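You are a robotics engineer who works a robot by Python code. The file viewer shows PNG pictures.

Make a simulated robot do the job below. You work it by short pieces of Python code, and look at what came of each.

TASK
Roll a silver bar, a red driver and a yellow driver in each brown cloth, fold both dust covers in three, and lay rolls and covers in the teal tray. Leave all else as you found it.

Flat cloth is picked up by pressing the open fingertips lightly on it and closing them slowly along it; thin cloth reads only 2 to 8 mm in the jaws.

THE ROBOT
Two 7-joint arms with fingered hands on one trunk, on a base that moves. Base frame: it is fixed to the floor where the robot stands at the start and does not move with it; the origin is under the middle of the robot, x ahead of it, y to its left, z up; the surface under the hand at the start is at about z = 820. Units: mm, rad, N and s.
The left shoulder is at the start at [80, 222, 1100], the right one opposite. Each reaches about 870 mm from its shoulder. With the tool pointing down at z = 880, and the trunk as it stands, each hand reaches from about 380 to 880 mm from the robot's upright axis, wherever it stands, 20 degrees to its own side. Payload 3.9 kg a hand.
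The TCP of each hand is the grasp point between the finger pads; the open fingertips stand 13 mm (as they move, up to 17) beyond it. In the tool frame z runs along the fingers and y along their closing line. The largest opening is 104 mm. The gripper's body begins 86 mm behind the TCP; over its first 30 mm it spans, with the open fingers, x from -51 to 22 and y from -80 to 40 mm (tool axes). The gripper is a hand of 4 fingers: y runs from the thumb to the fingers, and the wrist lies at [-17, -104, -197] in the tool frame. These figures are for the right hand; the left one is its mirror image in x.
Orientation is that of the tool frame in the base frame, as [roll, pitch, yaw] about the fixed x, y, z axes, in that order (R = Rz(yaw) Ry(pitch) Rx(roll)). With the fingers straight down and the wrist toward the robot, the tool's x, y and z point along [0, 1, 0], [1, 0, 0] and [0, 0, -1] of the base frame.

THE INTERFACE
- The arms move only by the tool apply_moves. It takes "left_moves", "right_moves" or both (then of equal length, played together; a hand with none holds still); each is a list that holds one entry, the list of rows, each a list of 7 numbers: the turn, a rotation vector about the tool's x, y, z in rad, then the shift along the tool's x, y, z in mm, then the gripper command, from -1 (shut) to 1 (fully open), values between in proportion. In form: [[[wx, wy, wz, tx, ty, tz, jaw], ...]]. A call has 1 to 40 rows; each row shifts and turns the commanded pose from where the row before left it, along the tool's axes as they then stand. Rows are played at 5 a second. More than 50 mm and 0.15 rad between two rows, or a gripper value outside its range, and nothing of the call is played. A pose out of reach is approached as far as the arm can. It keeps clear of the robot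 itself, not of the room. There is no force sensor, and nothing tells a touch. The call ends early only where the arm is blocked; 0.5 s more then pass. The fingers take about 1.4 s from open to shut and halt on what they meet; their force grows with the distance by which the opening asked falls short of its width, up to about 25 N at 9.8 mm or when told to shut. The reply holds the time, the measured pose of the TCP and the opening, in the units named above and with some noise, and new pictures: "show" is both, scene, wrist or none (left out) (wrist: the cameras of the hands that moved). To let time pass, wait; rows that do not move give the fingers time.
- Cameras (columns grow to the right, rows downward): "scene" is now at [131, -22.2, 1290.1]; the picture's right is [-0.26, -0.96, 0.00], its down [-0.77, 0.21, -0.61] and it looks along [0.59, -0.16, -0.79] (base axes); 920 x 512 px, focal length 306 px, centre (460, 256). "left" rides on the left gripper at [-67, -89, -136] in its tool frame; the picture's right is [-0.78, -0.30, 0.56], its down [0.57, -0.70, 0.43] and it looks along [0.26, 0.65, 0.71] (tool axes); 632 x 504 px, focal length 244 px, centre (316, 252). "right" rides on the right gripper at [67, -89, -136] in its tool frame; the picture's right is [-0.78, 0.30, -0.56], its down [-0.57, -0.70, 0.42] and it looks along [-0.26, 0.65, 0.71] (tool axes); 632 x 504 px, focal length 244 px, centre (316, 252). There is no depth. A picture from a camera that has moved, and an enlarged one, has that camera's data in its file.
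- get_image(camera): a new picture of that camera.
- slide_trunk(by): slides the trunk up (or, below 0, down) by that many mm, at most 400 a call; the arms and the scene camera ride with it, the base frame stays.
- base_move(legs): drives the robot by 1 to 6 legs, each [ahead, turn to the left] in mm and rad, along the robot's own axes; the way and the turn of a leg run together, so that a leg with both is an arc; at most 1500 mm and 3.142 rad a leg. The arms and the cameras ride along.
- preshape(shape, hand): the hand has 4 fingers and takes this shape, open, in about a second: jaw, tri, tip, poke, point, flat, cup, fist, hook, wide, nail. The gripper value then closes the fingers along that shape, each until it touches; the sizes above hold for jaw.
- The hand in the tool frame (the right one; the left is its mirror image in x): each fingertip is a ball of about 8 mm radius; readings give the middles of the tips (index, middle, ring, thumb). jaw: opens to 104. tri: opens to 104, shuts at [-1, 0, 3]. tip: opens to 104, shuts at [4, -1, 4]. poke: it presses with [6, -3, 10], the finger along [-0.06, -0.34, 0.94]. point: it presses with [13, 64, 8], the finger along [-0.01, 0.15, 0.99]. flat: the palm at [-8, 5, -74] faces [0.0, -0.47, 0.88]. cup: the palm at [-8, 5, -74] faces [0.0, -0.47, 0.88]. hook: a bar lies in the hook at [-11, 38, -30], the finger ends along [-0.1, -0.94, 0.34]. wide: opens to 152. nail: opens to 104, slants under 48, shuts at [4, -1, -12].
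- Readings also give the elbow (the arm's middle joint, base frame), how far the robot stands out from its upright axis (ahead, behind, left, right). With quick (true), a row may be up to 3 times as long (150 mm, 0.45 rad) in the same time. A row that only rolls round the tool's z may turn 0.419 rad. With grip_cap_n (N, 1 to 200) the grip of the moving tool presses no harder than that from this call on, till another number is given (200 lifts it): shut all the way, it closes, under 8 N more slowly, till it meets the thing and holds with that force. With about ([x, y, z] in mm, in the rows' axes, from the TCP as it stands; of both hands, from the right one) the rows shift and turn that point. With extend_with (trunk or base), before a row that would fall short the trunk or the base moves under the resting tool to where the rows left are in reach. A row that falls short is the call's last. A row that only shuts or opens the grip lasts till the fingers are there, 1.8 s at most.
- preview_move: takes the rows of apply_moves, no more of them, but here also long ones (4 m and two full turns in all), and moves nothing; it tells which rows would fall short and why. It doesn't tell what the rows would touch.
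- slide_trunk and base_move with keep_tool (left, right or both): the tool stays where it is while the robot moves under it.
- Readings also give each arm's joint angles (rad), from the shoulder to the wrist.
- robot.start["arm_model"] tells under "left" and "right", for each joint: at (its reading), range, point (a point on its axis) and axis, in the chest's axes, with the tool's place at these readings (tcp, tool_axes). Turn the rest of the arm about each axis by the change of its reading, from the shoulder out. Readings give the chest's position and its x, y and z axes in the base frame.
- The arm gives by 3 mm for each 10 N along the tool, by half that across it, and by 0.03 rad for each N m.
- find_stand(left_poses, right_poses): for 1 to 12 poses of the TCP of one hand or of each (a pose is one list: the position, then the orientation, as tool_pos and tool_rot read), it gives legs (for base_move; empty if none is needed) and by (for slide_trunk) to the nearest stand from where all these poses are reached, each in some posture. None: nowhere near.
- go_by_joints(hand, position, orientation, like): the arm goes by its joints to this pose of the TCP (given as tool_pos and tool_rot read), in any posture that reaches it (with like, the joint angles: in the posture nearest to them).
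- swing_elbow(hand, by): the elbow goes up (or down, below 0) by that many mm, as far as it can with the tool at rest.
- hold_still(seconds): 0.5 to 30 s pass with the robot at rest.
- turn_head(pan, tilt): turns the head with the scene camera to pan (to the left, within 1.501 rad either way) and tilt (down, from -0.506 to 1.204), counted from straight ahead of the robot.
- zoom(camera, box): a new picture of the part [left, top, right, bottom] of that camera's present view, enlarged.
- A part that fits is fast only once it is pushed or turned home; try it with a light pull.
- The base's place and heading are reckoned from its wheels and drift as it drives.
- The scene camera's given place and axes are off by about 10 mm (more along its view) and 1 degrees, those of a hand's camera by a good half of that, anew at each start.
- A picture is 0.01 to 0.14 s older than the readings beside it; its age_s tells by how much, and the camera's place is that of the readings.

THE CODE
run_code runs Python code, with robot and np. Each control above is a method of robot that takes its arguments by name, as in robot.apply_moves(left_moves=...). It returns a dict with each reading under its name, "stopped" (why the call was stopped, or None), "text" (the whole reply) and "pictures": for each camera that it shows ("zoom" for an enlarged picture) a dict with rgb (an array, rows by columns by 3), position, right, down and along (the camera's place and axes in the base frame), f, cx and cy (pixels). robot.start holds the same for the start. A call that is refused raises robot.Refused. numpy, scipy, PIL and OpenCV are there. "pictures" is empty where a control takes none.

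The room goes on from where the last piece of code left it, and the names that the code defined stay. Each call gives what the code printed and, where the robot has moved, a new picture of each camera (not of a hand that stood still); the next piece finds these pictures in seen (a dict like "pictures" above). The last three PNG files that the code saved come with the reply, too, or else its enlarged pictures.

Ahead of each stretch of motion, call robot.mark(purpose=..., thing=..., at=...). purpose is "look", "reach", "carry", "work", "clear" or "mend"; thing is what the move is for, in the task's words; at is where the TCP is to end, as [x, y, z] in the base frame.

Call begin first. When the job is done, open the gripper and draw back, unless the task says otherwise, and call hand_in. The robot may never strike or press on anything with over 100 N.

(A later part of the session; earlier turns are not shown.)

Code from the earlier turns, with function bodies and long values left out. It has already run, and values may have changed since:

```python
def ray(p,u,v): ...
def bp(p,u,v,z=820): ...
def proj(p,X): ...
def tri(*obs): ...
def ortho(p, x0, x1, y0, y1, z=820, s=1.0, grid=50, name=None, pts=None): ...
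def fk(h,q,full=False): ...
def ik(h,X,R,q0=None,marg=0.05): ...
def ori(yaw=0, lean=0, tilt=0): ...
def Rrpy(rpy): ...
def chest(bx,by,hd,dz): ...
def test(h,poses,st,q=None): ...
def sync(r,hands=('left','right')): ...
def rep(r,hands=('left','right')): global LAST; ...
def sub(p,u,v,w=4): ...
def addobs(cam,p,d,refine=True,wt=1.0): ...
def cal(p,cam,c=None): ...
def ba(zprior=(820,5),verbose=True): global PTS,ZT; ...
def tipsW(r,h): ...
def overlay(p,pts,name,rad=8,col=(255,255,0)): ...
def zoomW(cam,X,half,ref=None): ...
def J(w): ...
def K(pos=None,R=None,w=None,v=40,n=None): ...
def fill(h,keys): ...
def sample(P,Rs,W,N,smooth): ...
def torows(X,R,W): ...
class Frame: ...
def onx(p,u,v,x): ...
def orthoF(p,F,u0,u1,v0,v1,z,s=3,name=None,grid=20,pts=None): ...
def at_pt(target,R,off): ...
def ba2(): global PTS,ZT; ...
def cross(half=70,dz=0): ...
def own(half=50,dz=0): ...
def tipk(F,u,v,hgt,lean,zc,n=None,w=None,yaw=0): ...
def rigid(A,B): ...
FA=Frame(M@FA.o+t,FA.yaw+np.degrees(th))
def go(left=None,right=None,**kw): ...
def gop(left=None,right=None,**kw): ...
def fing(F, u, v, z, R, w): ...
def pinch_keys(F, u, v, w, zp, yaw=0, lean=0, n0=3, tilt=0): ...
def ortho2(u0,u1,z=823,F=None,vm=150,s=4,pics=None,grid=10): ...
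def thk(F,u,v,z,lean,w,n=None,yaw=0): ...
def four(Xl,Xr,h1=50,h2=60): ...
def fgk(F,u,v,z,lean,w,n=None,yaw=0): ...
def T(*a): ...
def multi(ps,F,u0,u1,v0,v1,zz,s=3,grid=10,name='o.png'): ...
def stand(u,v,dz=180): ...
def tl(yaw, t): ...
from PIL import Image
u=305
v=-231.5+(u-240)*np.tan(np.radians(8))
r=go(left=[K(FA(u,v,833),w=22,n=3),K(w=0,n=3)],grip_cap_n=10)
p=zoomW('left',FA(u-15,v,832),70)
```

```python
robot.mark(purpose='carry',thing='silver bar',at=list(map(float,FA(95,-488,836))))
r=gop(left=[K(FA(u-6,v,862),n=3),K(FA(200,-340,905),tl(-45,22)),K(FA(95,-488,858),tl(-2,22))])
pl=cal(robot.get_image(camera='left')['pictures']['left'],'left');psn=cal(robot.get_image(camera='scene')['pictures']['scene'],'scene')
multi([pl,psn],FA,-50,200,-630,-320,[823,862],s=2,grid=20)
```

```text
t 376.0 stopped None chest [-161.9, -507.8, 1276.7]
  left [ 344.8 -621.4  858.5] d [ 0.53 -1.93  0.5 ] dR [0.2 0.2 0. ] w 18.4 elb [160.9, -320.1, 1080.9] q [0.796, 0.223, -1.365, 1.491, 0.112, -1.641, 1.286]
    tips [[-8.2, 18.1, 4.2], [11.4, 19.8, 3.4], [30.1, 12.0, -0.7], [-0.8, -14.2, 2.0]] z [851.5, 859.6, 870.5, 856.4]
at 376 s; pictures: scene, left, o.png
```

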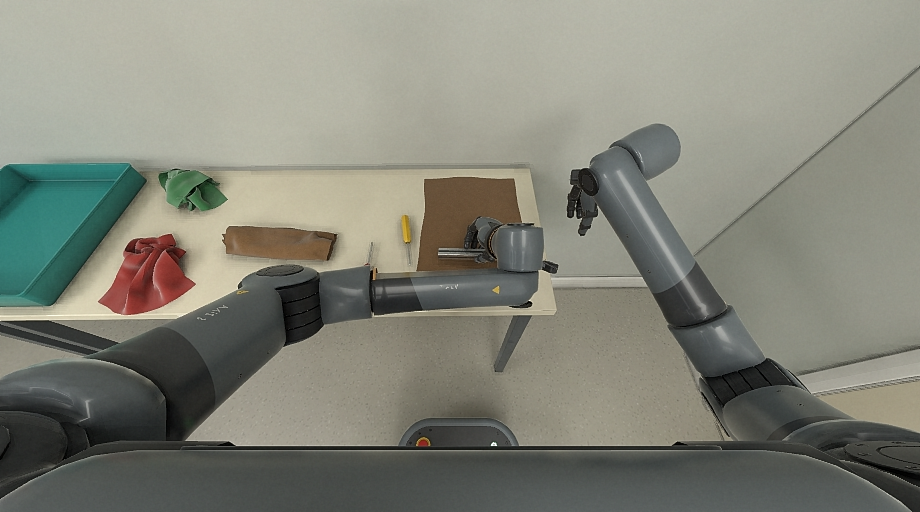

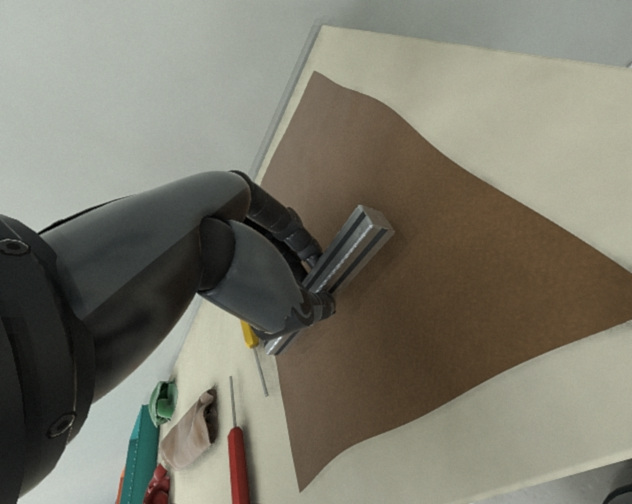

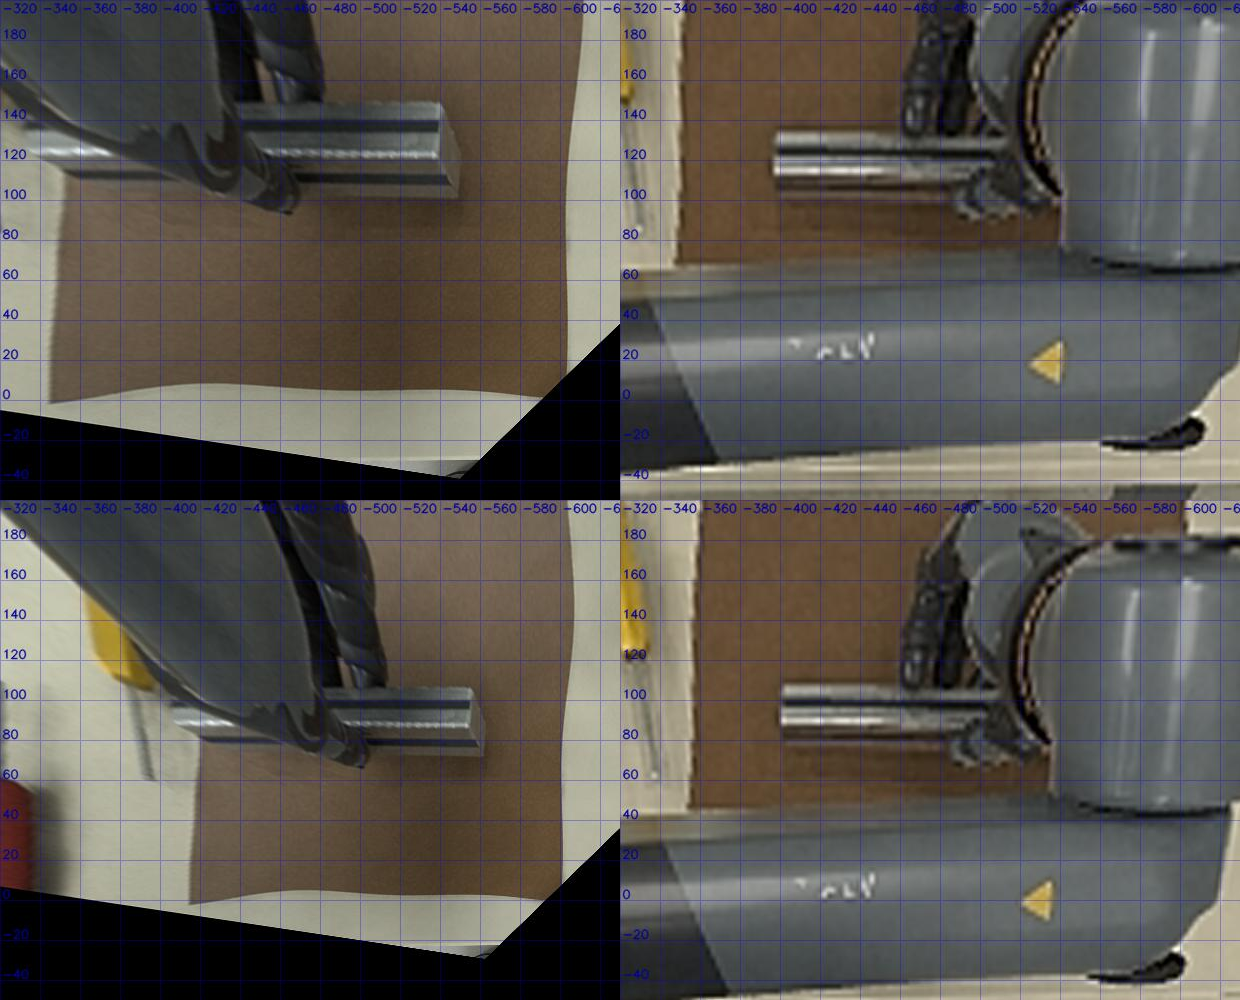

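```python
robot.mark(purpose='carry',thing='silver bar',at=list(map(float,FA(93,-486,836))))
r=go(left=[K(FA(93,-486,843),n=2),K(FA(93,-486,836),n=2)])
robot.mark(purpose='clear',thing='silver bar',at=list(map(float,FA(93,-486,870))))
r=go(left=[K(w=36,n=3),K(FA(93,-486,868),n=3)],quiet=True)
robot.mark(purpose='reach',thing='yellow driver',at=list(map(float,FA(178,-311,836))))
r=gop(left=[K(FA(130,-400,892),tl(-40,10),38),K(FA(176,-311,878),tl(-79,0),38)])
pl=cal(robot.get_image(camera='left')['pictures']['left'],'left');psn=cal(robot.get_image(camera='scene')['pictures']['scene'],'scene')
multi([pl,psn],FA,60,260,-380,-240,[832],s=4,grid=10)
```

```text
t 377.3 stopped None chest [-162.0, -506.3, 1277.1]
  left [ 344.1 -618.3  836.9] d [ 1.52 -1.09  0.9 ] dR [ 0.1  0.1 -0.2] w 18.4 elb [158.0, -321.0, 1078.0] q [0.789, 0.218, -1.403, 1.445, 0.106, -1.59, 1.316]
    tips [[-8.2, 18.1, 4.2], [11.4, 19.8, 3.4], [30.1, 12.0, -0.7], [-0.8, -14.2, 2.0]] z [829.9, 838.0, 848.9, 834.8]
t 382.8 stopped None chest [-161.9, -507.0, 1277.7]
  left [ 451.3 -456.4  878. ] d [ 1.7  -0.62  0.  ] dR [-0.2 -0.  -0.3] w 37.0 elb [196.9, -161.1, 1205.0] q [1.002, 0.904, -1.241, 1.436, 1.866, -0.819, -0.927]
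    tips [[-8.4, 25.7, 3.9], [10.8, 26.8, 4.1], [32.1, 26.2, -0.5], [-1.0, -26.9, 3.7]] z [874.2, 874.0, 878.6, 874.2]
at 383 s; pictures: scene, left, o.png
```

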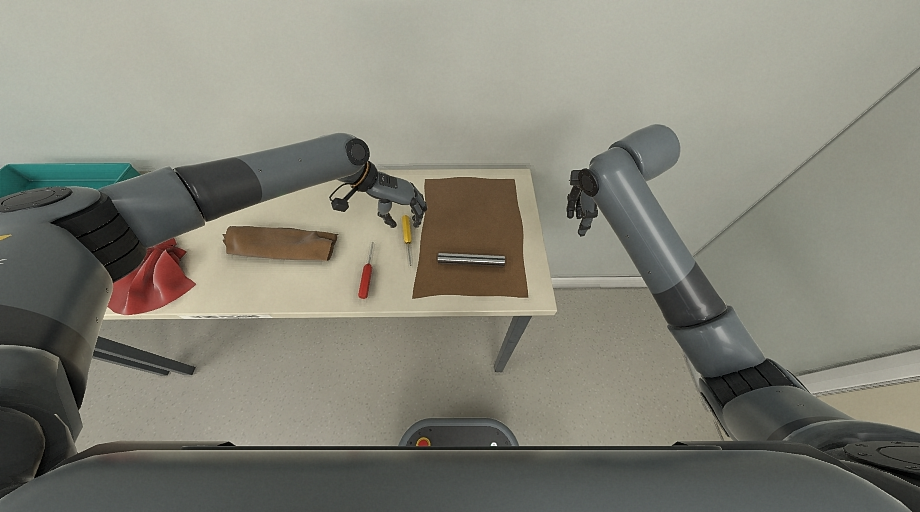

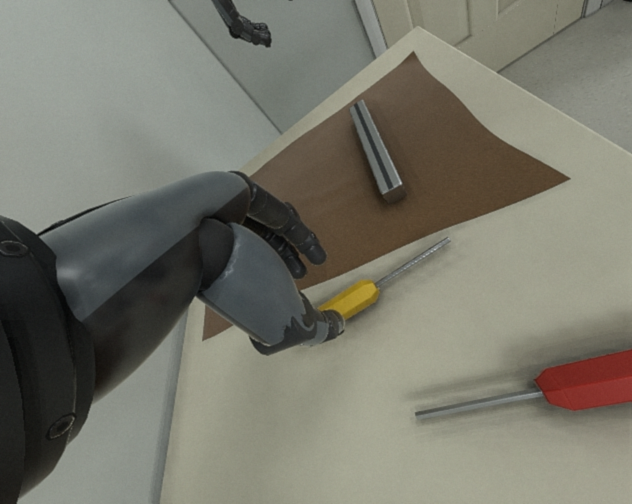

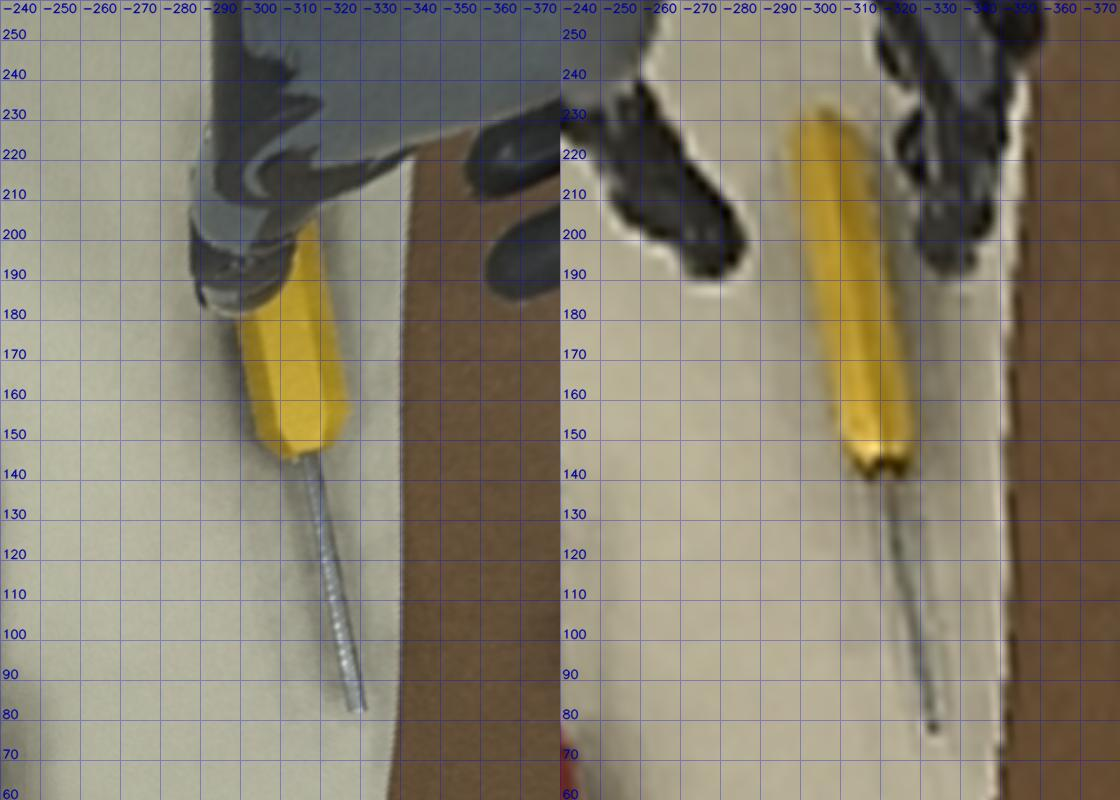

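```python
orthoF(psn,FA,-40,200,-630,-320,842,s=3,name='o.png',grid=10)
robot.mark(purpose='reach',thing='yellow driver',at=list(map(float,FA(177,-311,835.5))))
r=go(left=[K(FA(177,-311,848),w=34,n=2),K(FA(177,-311,835.5),w=34,n=2),K(n=1),K(w=18,n=3),K(w=0,n=2)],grip_cap_n=9)
p=zoomW('left',FA(170,-311,832),70);Image.fromarray(p['rgb']).save('x.png')
```

```text
t 386.2 stopped None chest [-161.7, -506.8, 1277.3]
  left [ 452.4 -456.3  835. ] d [ 1.81 -0.38 -0.5 ] dR [-0.1 -0.  -0.1] w 20.0 elb [197.9, -176.8, 1185.2] q [0.967, 0.822, -1.262, 1.318, 1.878, -0.785, -1.009]
    tips [[-8.1, 16.2, 4.2], [11.1, 17.5, 2.9], [31.2, 16.5, 0.4], [-0.5, -15.4, 1.8]] z [830.8, 832.1, 834.6, 833.2]
at 386 s; pictures: scene, left, o.png, x.png
```

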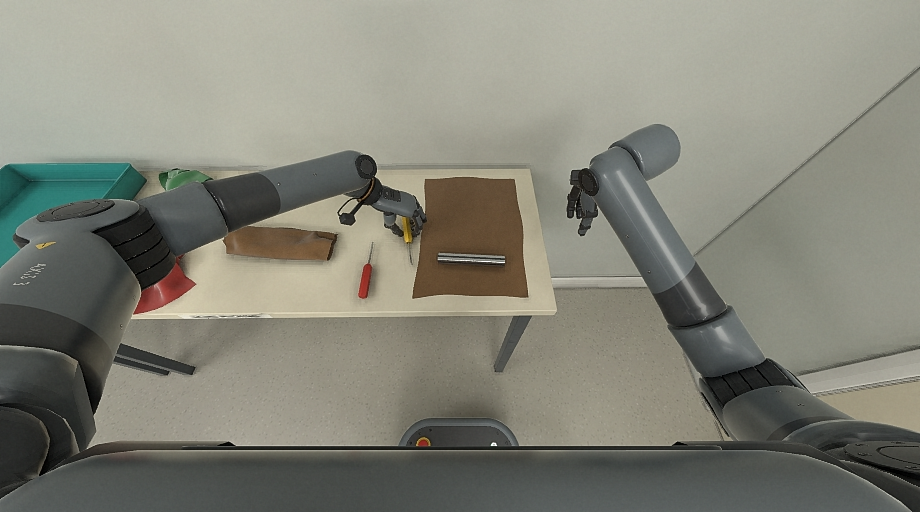

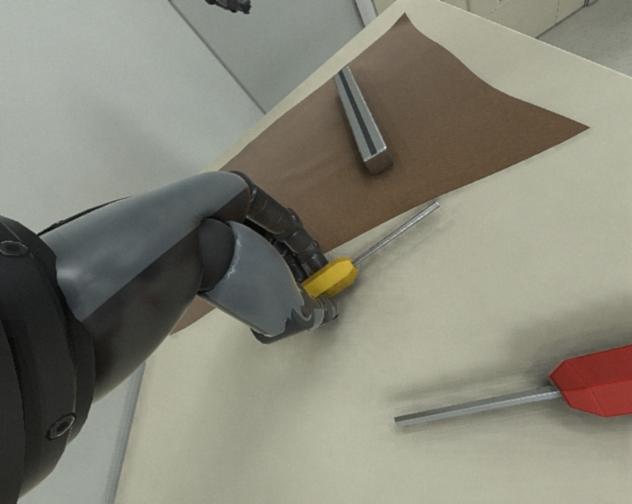

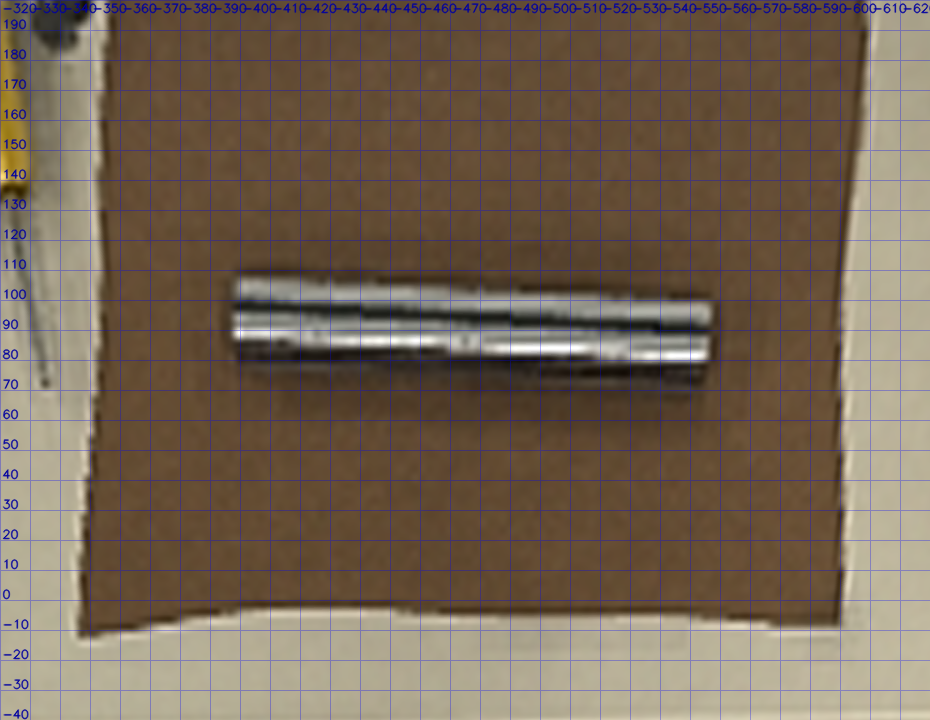

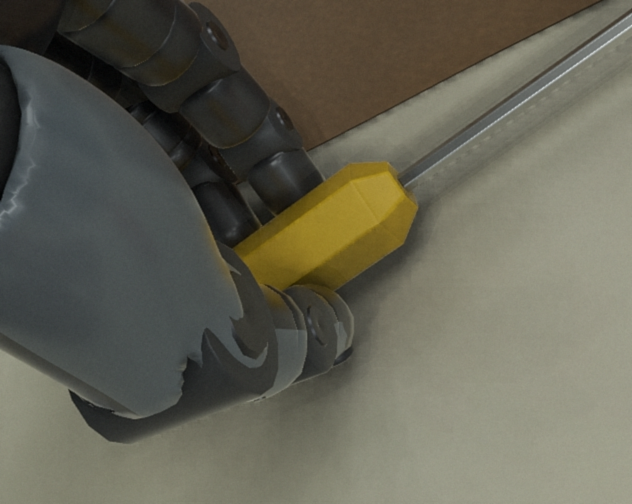

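```python
robot.mark(purpose='carry',thing='yellow driver',at=list(map(float,FA(137,-456,837))))
r=gop(left=[K(FA(177,-313,862),n=2),K(FA(165,-385,880),tl(-42,0)),K(FA(139,-456,858),tl(-3,0))])
pl=cal(robot.get_image(camera='left')['pictures']['left'],'left');psn=cal(robot.get_image(camera='scene')['pictures']['scene'],'scene')
multi([pl,psn],FA,50,200,-600,-380,[842,855],s=3,grid=10)
```

```text
t 389.1 stopped None chest [-161.8, -507.2, 1277.8]
  left [ 394.  -594.7  858.7] d [ 1.63 -0.65  0.7 ] dR [-0.3 -0.2  0.1] w 18.6 elb [173.9, -233.0, 1107.0] q [0.789, 0.538, -1.314, 1.662, 0.246, -1.199, 1.429]
    tips [[-8.2, 16.8, 4.4], [11.1, 17.5, 2.9], [31.2, 16.5, 0.4], [-1.6, -16.2, 2.8]] z [854.4, 855.8, 858.2, 855.8]
at 389 s; pictures: scene, left, o.png
```

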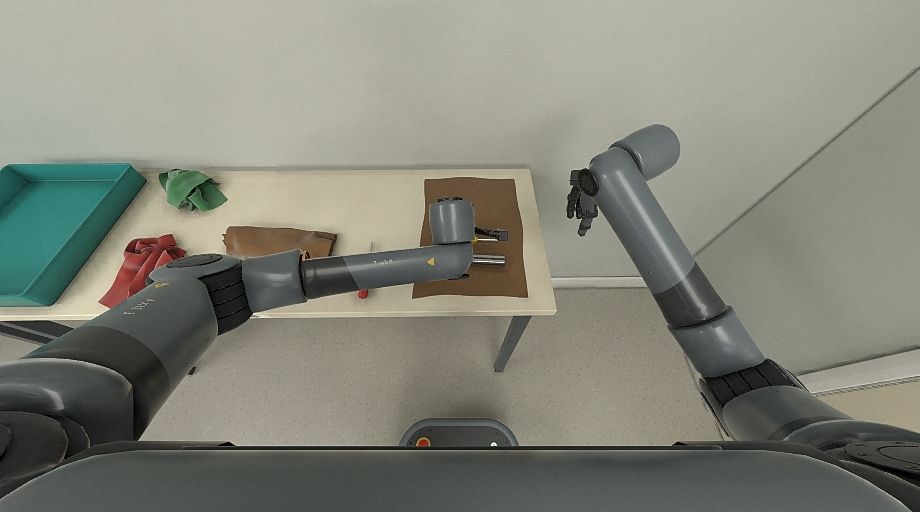

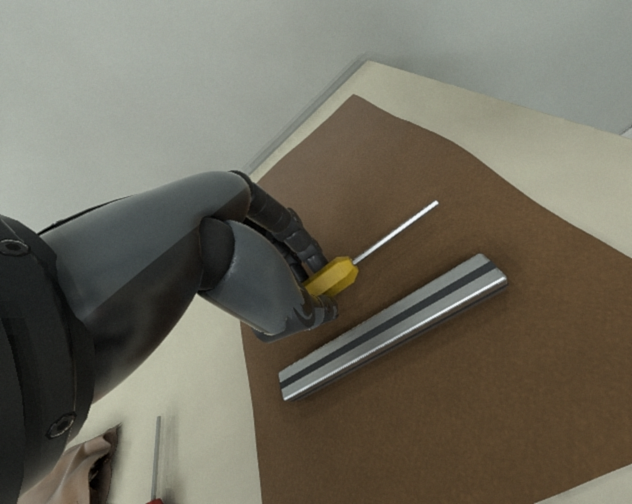

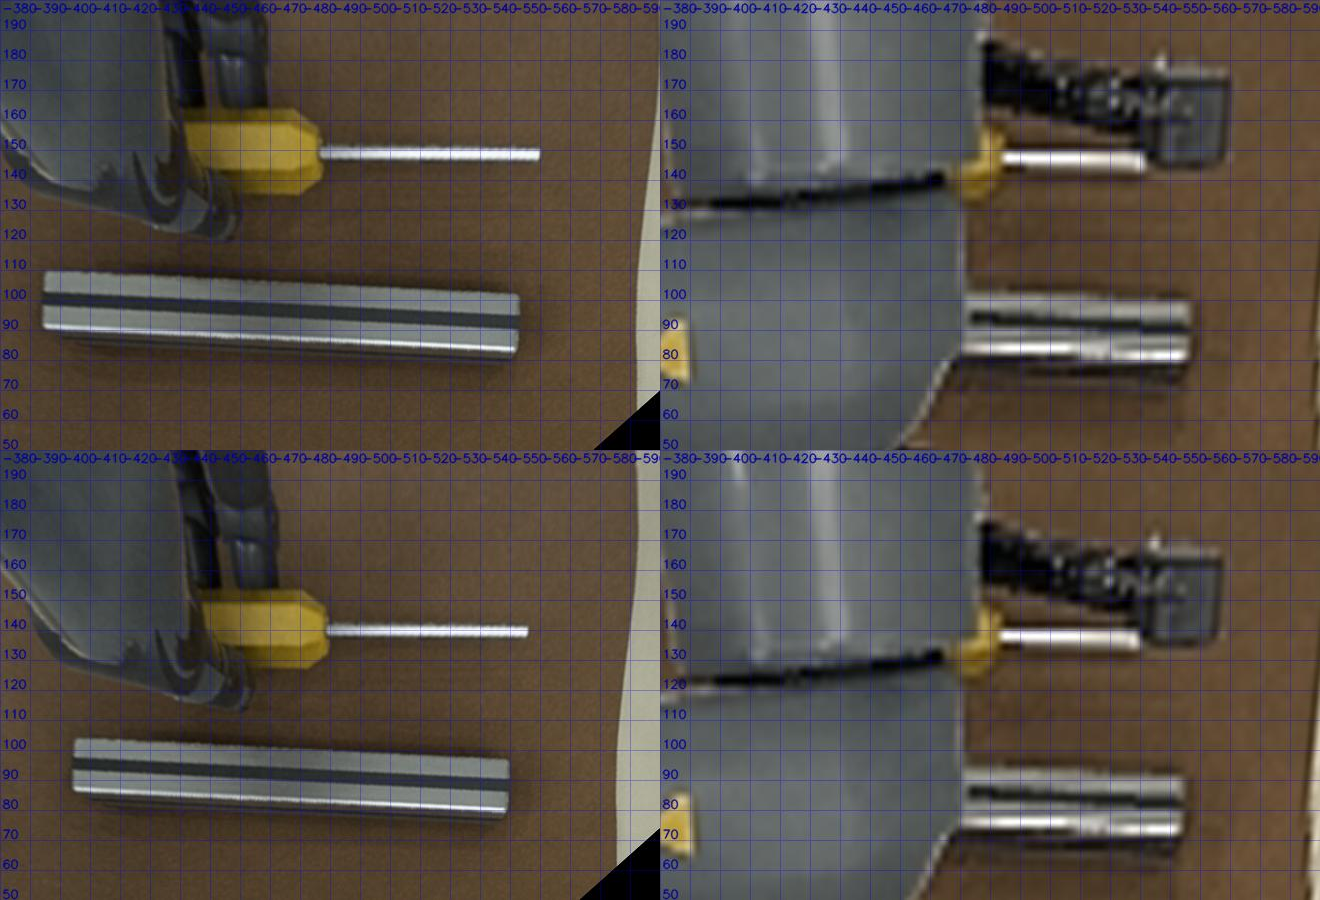

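```python
r=go(left=[K(FA(137,-454,843),n=2),K(FA(137,-454,837),n=1)],quiet=True)
robot.mark(purpose='work',thing='yellow driver against the bar',at=list(map(float,fgk(FA,133,-454,832,25,48)['pos'])))
r=gop(left=[K(FA(140,-454,837),w=32,n=3),fgk(FA,165,-454,833,14,38,n=3,yaw=-2),fgk(FA,162,-454,832.5,25,48,n=3,yaw=-1),fgk(FA,133,-454,832.5,25,48,n=6,yaw=-1)])
pl=cal(robot.get_image(camera='left')['pictures']['left'],'left');psn=cal(robot.get_image(camera='scene')['pictures']['scene'],'scene')
multi([pl,psn],FA,50,200,-600,-380,[833,842],s=3,grid=10)
```

```text
t 394.0 stopped None chest [-162.0, -506.5, 1276.4]
  left [ 360.8 -587.4  849.8] d [ 1.04 -0.54  0.15] dR [-0.2 -0.2 -0. ] w 46.9 elb [190.1, -260.0, 1119.0] q [0.869, 0.468, -1.21, 1.55, 0.775, -1.365, 1.208]
    tips [[-9.5, 30.8, 4.4], [11.0, 31.8, 4.4], [31.9, 31.7, 1.5], [0.1, -33.6, 4.1]] z [832.9, 832.4, 835.1, 860.2]
at 394 s; pictures: scene, left, o.png
```

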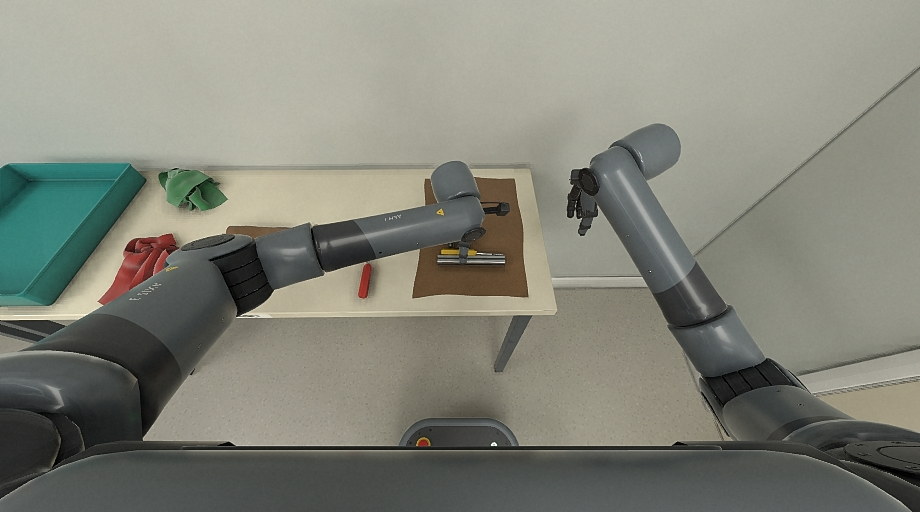

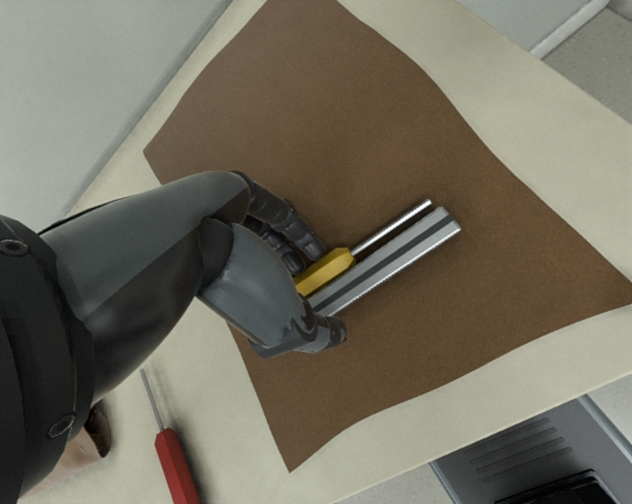

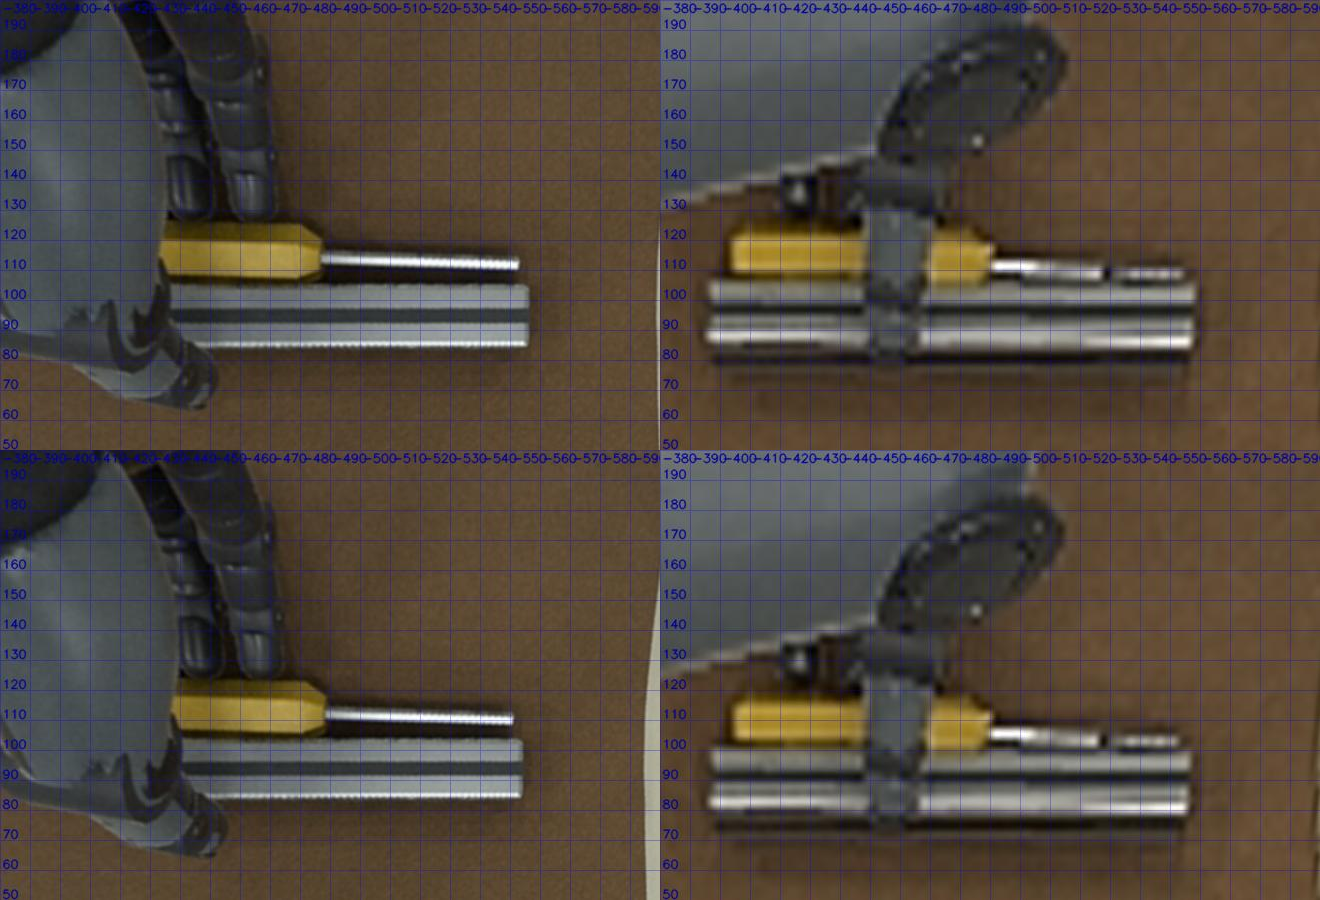

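```python
robot.mark(purpose='reach',thing='red driver',at=list(map(float,FA(42,-229,836))))
r=gop(left=[fgk(FA,139,-452,860,22,46,n=2,yaw=-3),K(FA(85,-350,895),FA.R(-45,10),42),K(FA(42,-229,878),tl(-90,0),38)])
pl=cal(robot.get_image(camera='left')['pictures']['left'],'left');psn=cal(robot.get_image(camera='scene')['pictures']['scene'],'scene')
multi([pl,psn],FA,-40,160,-300,-160,[832],s=4,grid=10)
```

```text
t 397.4 stopped None chest [-161.7, -506.8, 1276.7]
  left [ 331.  -356.2  877.5] d [ 2.39 -0.63 -0.5 ] dR [-0.3 -0.1 -0.3] w 37.5 elb [109.9, -61.0, 1227.0] q [0.686, 1.304, -1.072, 1.901, 1.902, -0.859, -1.14]
    tips [[-9.4, 27.1, 4.1], [11.5, 26.4, 4.1], [32.1, 26.7, 1.3], [-0.6, -27.4, 3.5]] z [873.5, 873.6, 876.4, 873.8]
at 397 s; pictures: scene, left, o.png
```

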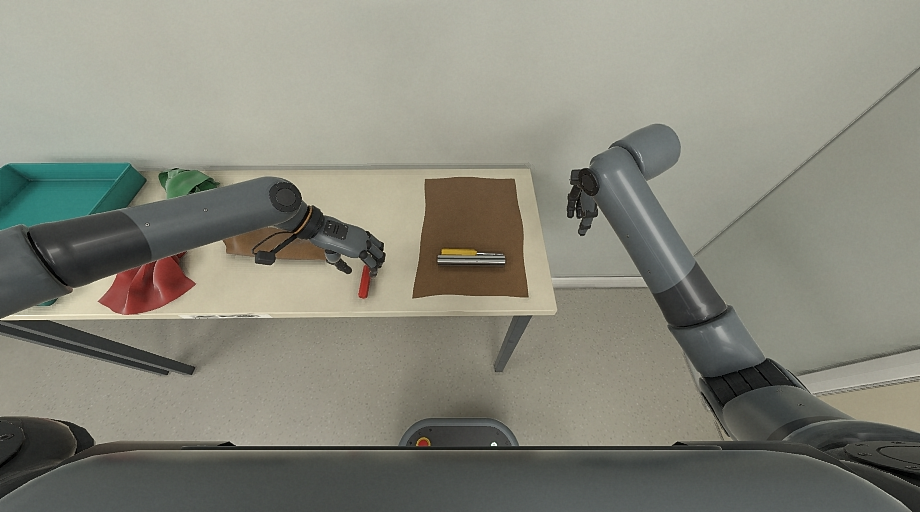

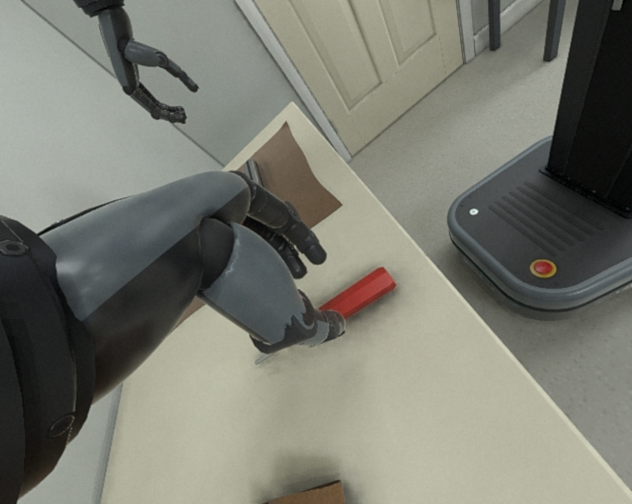

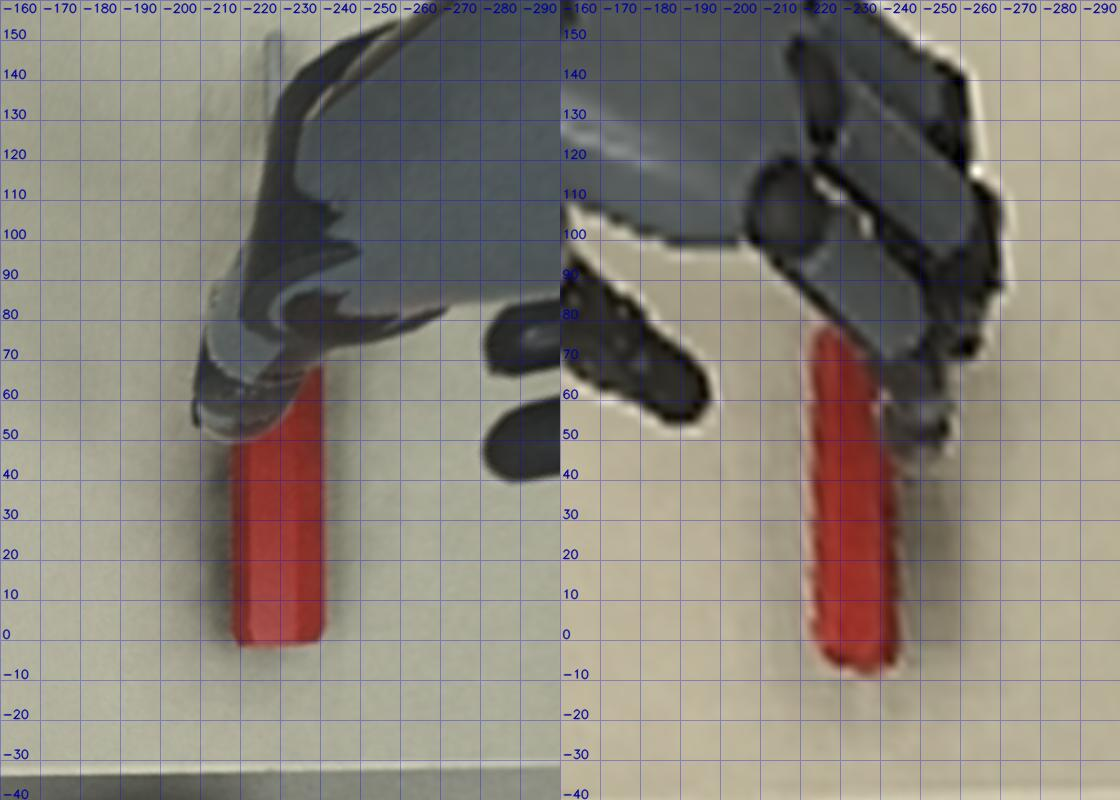

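```python
r=go(left=[K(FA(42,-229,848),w=34,n=2),K(FA(42,-229,835.5),w=34,n=2),K(n=1),K(w=18,n=3),K(w=0,n=2)],grip_cap_n=9)
assert 14<r['left_grip_width']<26
robot.mark(purpose='carry',thing='red driver',at=list(map(float,FA(149,-507,837))))
r=gop(left=[K(FA(44,-232,866),n=2),K(FA(105,-370,892),tl(-46,0)),K(FA(150,-507,860),tl(-3,0))])
pl=cal(robot.get_image(camera='left')['pictures']['left'],'left');psn=cal(robot.get_image(camera='scene')['pictures']['scene'],'scene')
multi([pl,psn],FA,50,200,-600,-380,[835,857],s=3,grid=10)
```

```text
t 400.4 stopped None chest [-161.9, -506.7, 1277.2]
  left [ 331.1 -355.9  835.2] d [ 2.49 -0.33 -0.3 ] dR [-0.1 -0.1 -0.3] w 21.4 elb [116.0, -71.9, 1206.0] q [0.667, 1.223, -1.122, 1.808, 1.874, -0.819, -1.192]
    tips [[-7.8, 17.2, 2.2], [10.8, 17.1, 2.7], [31.0, 16.9, -0.6], [-0.3, -16.0, 2.4]] z [833.0, 832.5, 835.9, 832.8]
t 404.0 stopped None chest [-161.9, -506.9, 1276.5]
  left [ 397.5 -646.5  860.7] d [ 1.48 -0.41  0.7 ] dR [-0.2  0.   0.1] w 21.4 elb [152.9, -293.1, 1071.0] q [0.714, 0.295, -1.159, 1.48, 0.148, -1.253, 1.281]
    tips [[-7.8, 17.2, 2.2], [11.1, 18.4, 3.6], [31.0, 16.9, -0.6], [-0.4, -16.2, 1.7]] z [858.5, 857.1, 861.2, 859.0]
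at 404 s; pictures: scene, left, o.png
```

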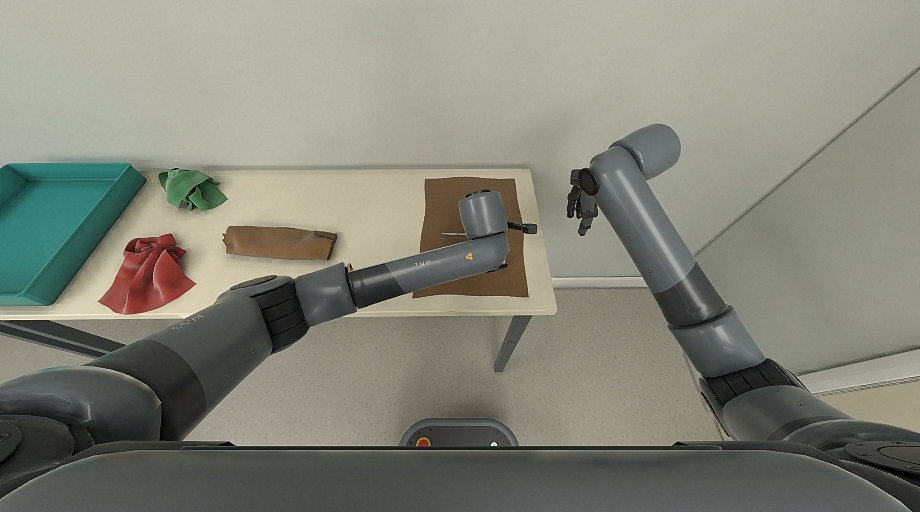

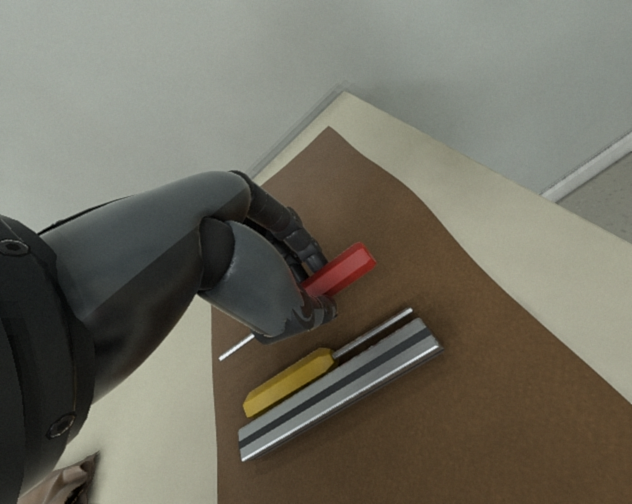

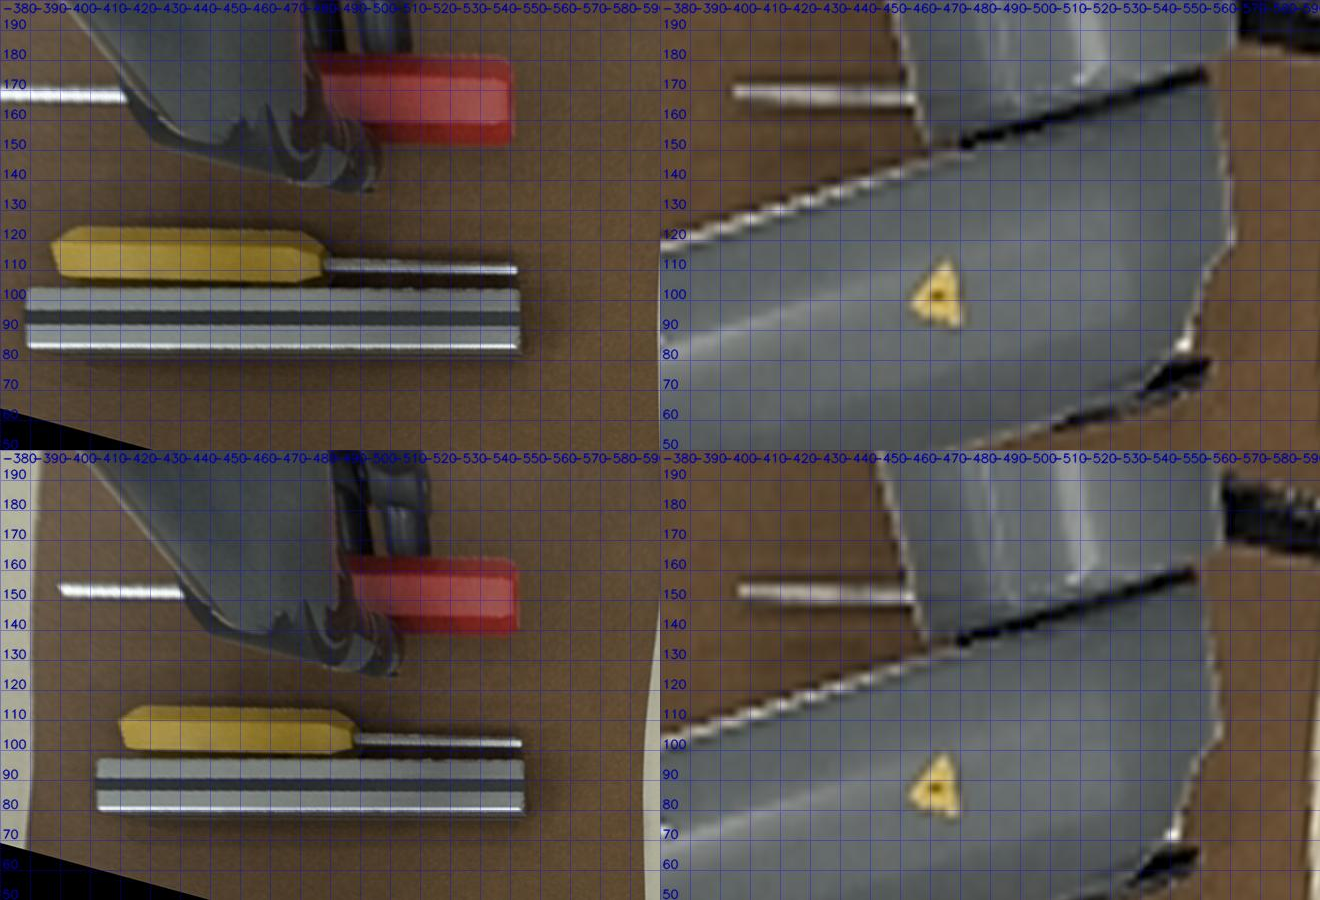

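```python
r=go(left=[K(FA(147,-508,844),n=2),K(FA(147,-508,837),n=1)],quiet=True)
robot.mark(purpose='work',thing='red driver against the yellow driver',at=list(map(float,fgk(FA,152,-508,832.5,25,48)['pos'])))
r=gop(left=[K(FA(150,-508,837),w=32,n=3),fgk(FA,175,-508,833,14,38,n=3,yaw=-2),fgk(FA,171,-508,832.5,25,48,n=3,yaw=-1),fgk(FA,151.5,-508,832.5,25,48,n=4,yaw=-1)])
pl=cal(robot.get_image(camera='left')['pictures']['left'],'left');psn=cal(robot.get_image(camera='scene')['pictures']['scene'],'scene')
multi([pl,psn],FA,-50,200,-630,-320,[823,836],s=2,grid=10)
```

```text
t 408.6 stopped None chest [-162.0, -506.6, 1277.7]
  left [ 372.3 -643.7  849.9] d [ 1.9  -0.76  0.25] dR [-0.3 -0.2 -0.2] w 46.9 elb [169.9, -331.9, 1092.8] q [0.826, 0.188, -1.04, 1.285, 0.616, -1.429, 1.077]
    tips [[-10.2, 31.4, 4.3], [10.8, 32.3, 4.1], [32.5, 32.2, 0.8], [0.7, -32.3, 2.4]] z [832.9, 832.6, 835.5, 861.3]
at 409 s; pictures: scene, left, o.png
```

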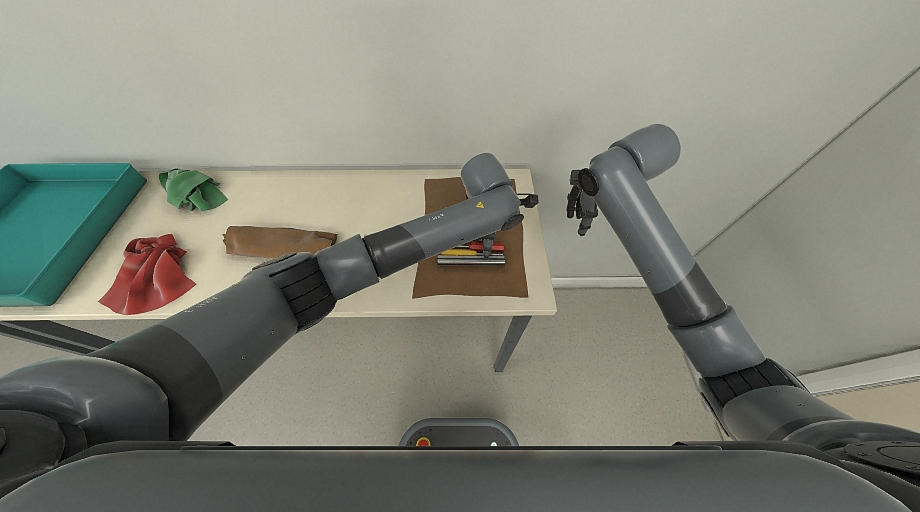

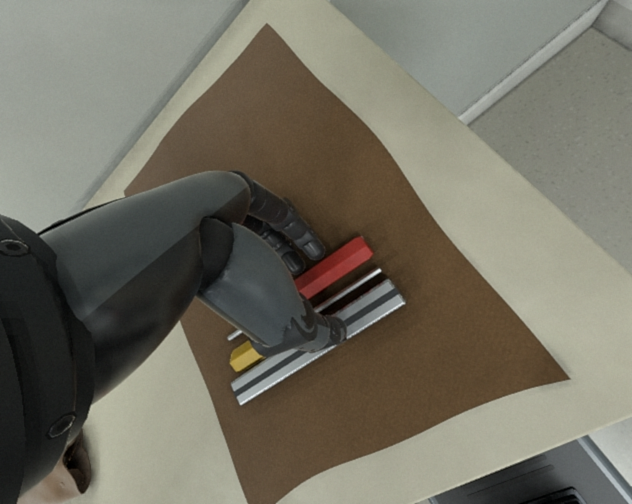

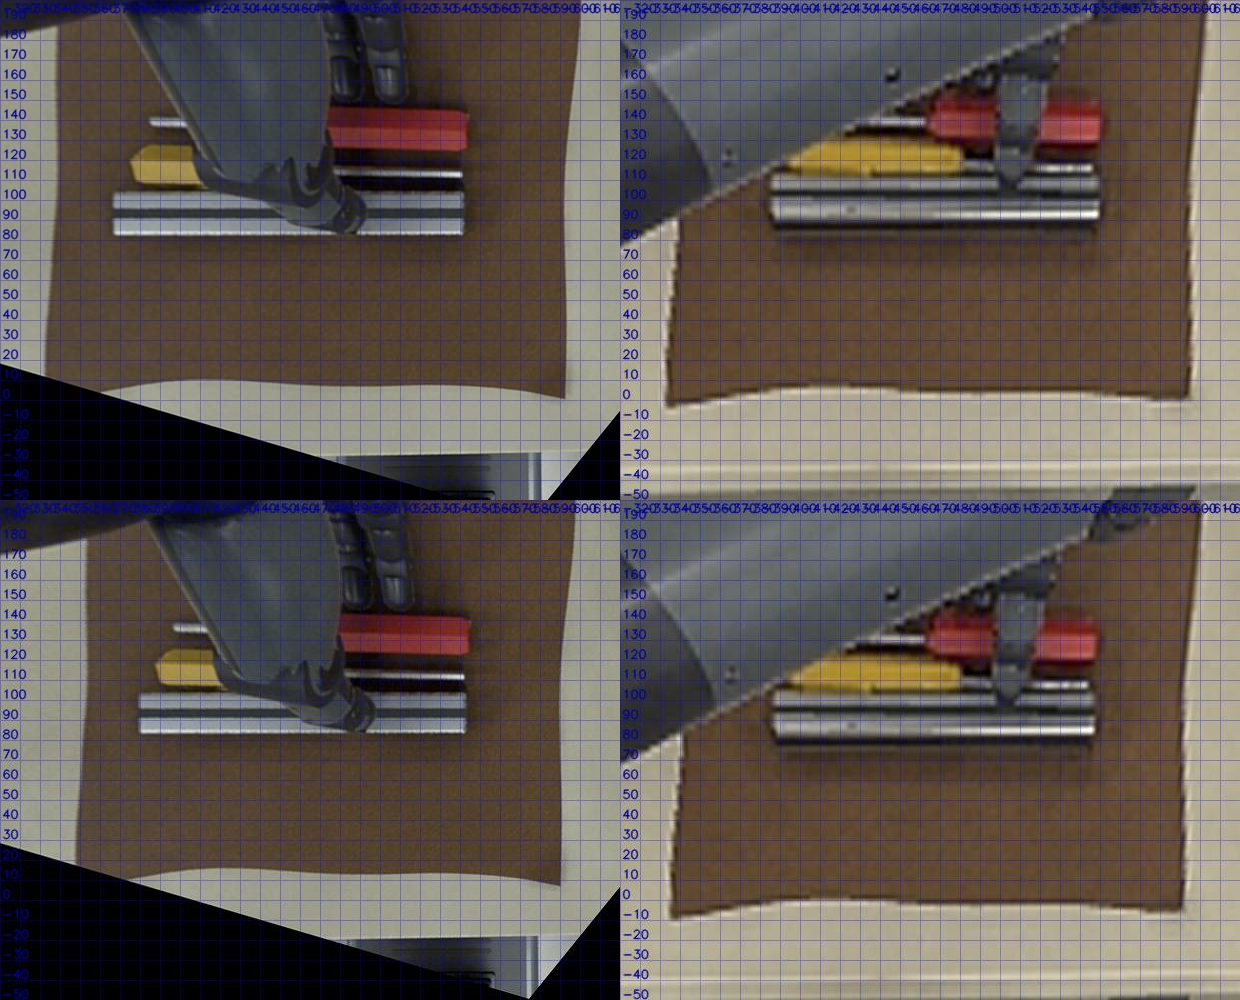

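```python
vl,vr=-374,-577
robot.mark(purpose='reach',thing='brown cloth',at=list(map(float,fgk(FA,58,vl,826,6,44)['pos'])))
r=gop(left=[fgk(FA,155,-500,868,22,46,n=2,yaw=-1),fgk(FA,90,-395,878,10,44),fgk(FA,58,vl,848,6,44),fgk(FA,58,vl,826,6,44,n=3)],
      right=[K(n=2),fgk(FA,85,-630,890,10,44),fgk(FA,58,vr,850,6,44),fgk(FA,58,vr,828,6,44,n=3)],grip_cap_n=25)
```

```text
t 411.3 stopped None chest [-162.6, -506.7, 1276.8]
  left [ 296.3 -497.9  834. ] d [ 1.57 -0.71  0.89] dR [-0.3  0.  -0.1] w 44.6 elb [71.0, -153.0, 1059.0] q [0.339, 0.702, -1.103, 2.007, 0.084, -1.314, 1.286]
    tips [[-9.0, 30.1, 4.0], [11.1, 29.8, 4.4], [31.7, 30.0, 0.9], [-0.2, -31.2, 3.1]] z [826.9, 826.5, 829.8, 834.2]
  right [ 267.  -697.8  838.6] d [1.11 0.33 3.49] dR [ 0.1 -0.5 -0.2] w 40.5 elb [-135.1, -841.9, 1006.1] q [-0.063, 0.433, -0.665, 2.032, -0.077, -1.299, 0.782]
    tips [[9.1, 28.9, 3.8], [-10.6, 29.9, 4.4], [-31.4, 29.3, 0.9], [-0.6, -30.6, 3.1]] z [832.1, 831.3, 834.8, 838.4]
at 411 s; pictures: scene, right, left
```

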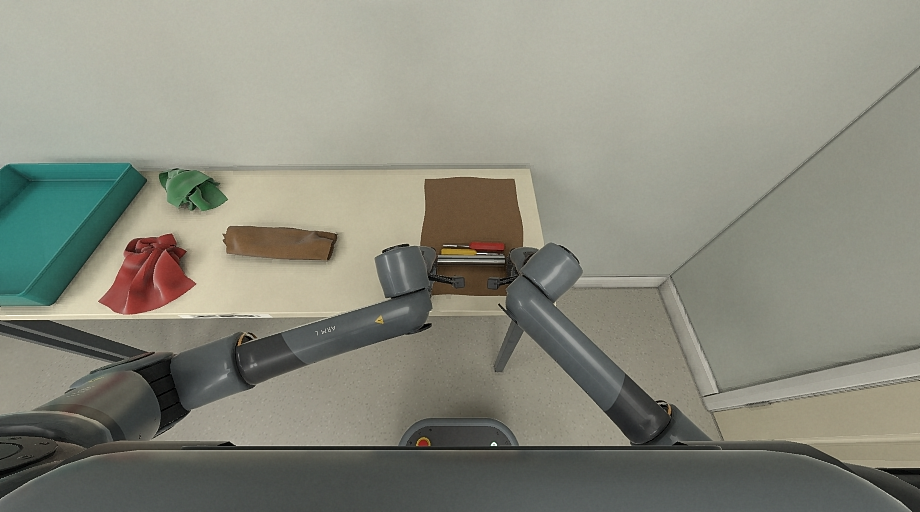

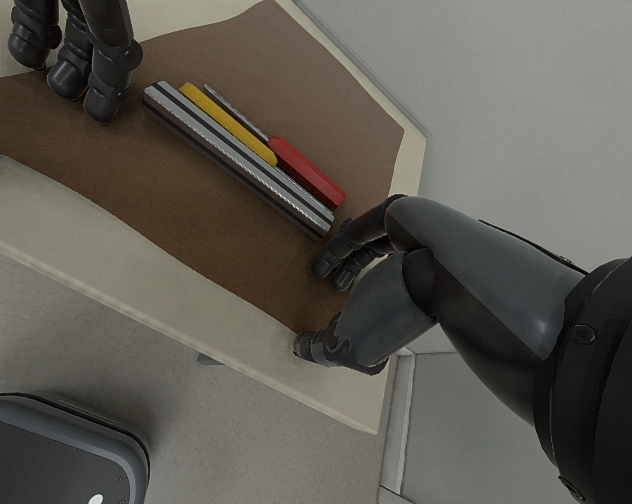

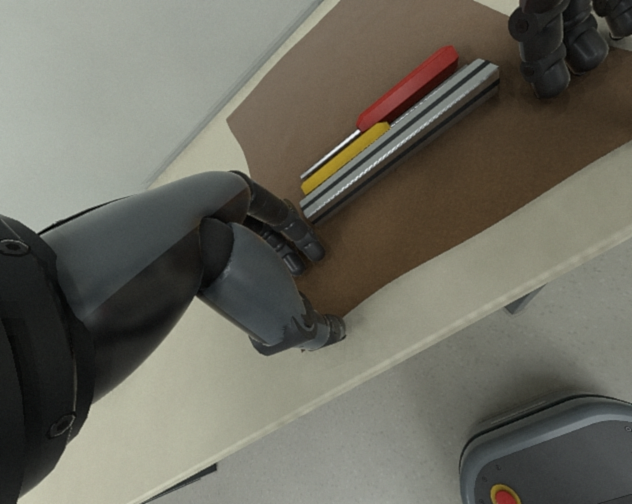

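```python
FB=Frame(FA(0,-475,0)[:2],FA.yaw)
ortho2(-70,170,z=823,F=FB,vm=150,s=4)
```

```text
at 411 s; pictures: a.png, b.png, o.png
```

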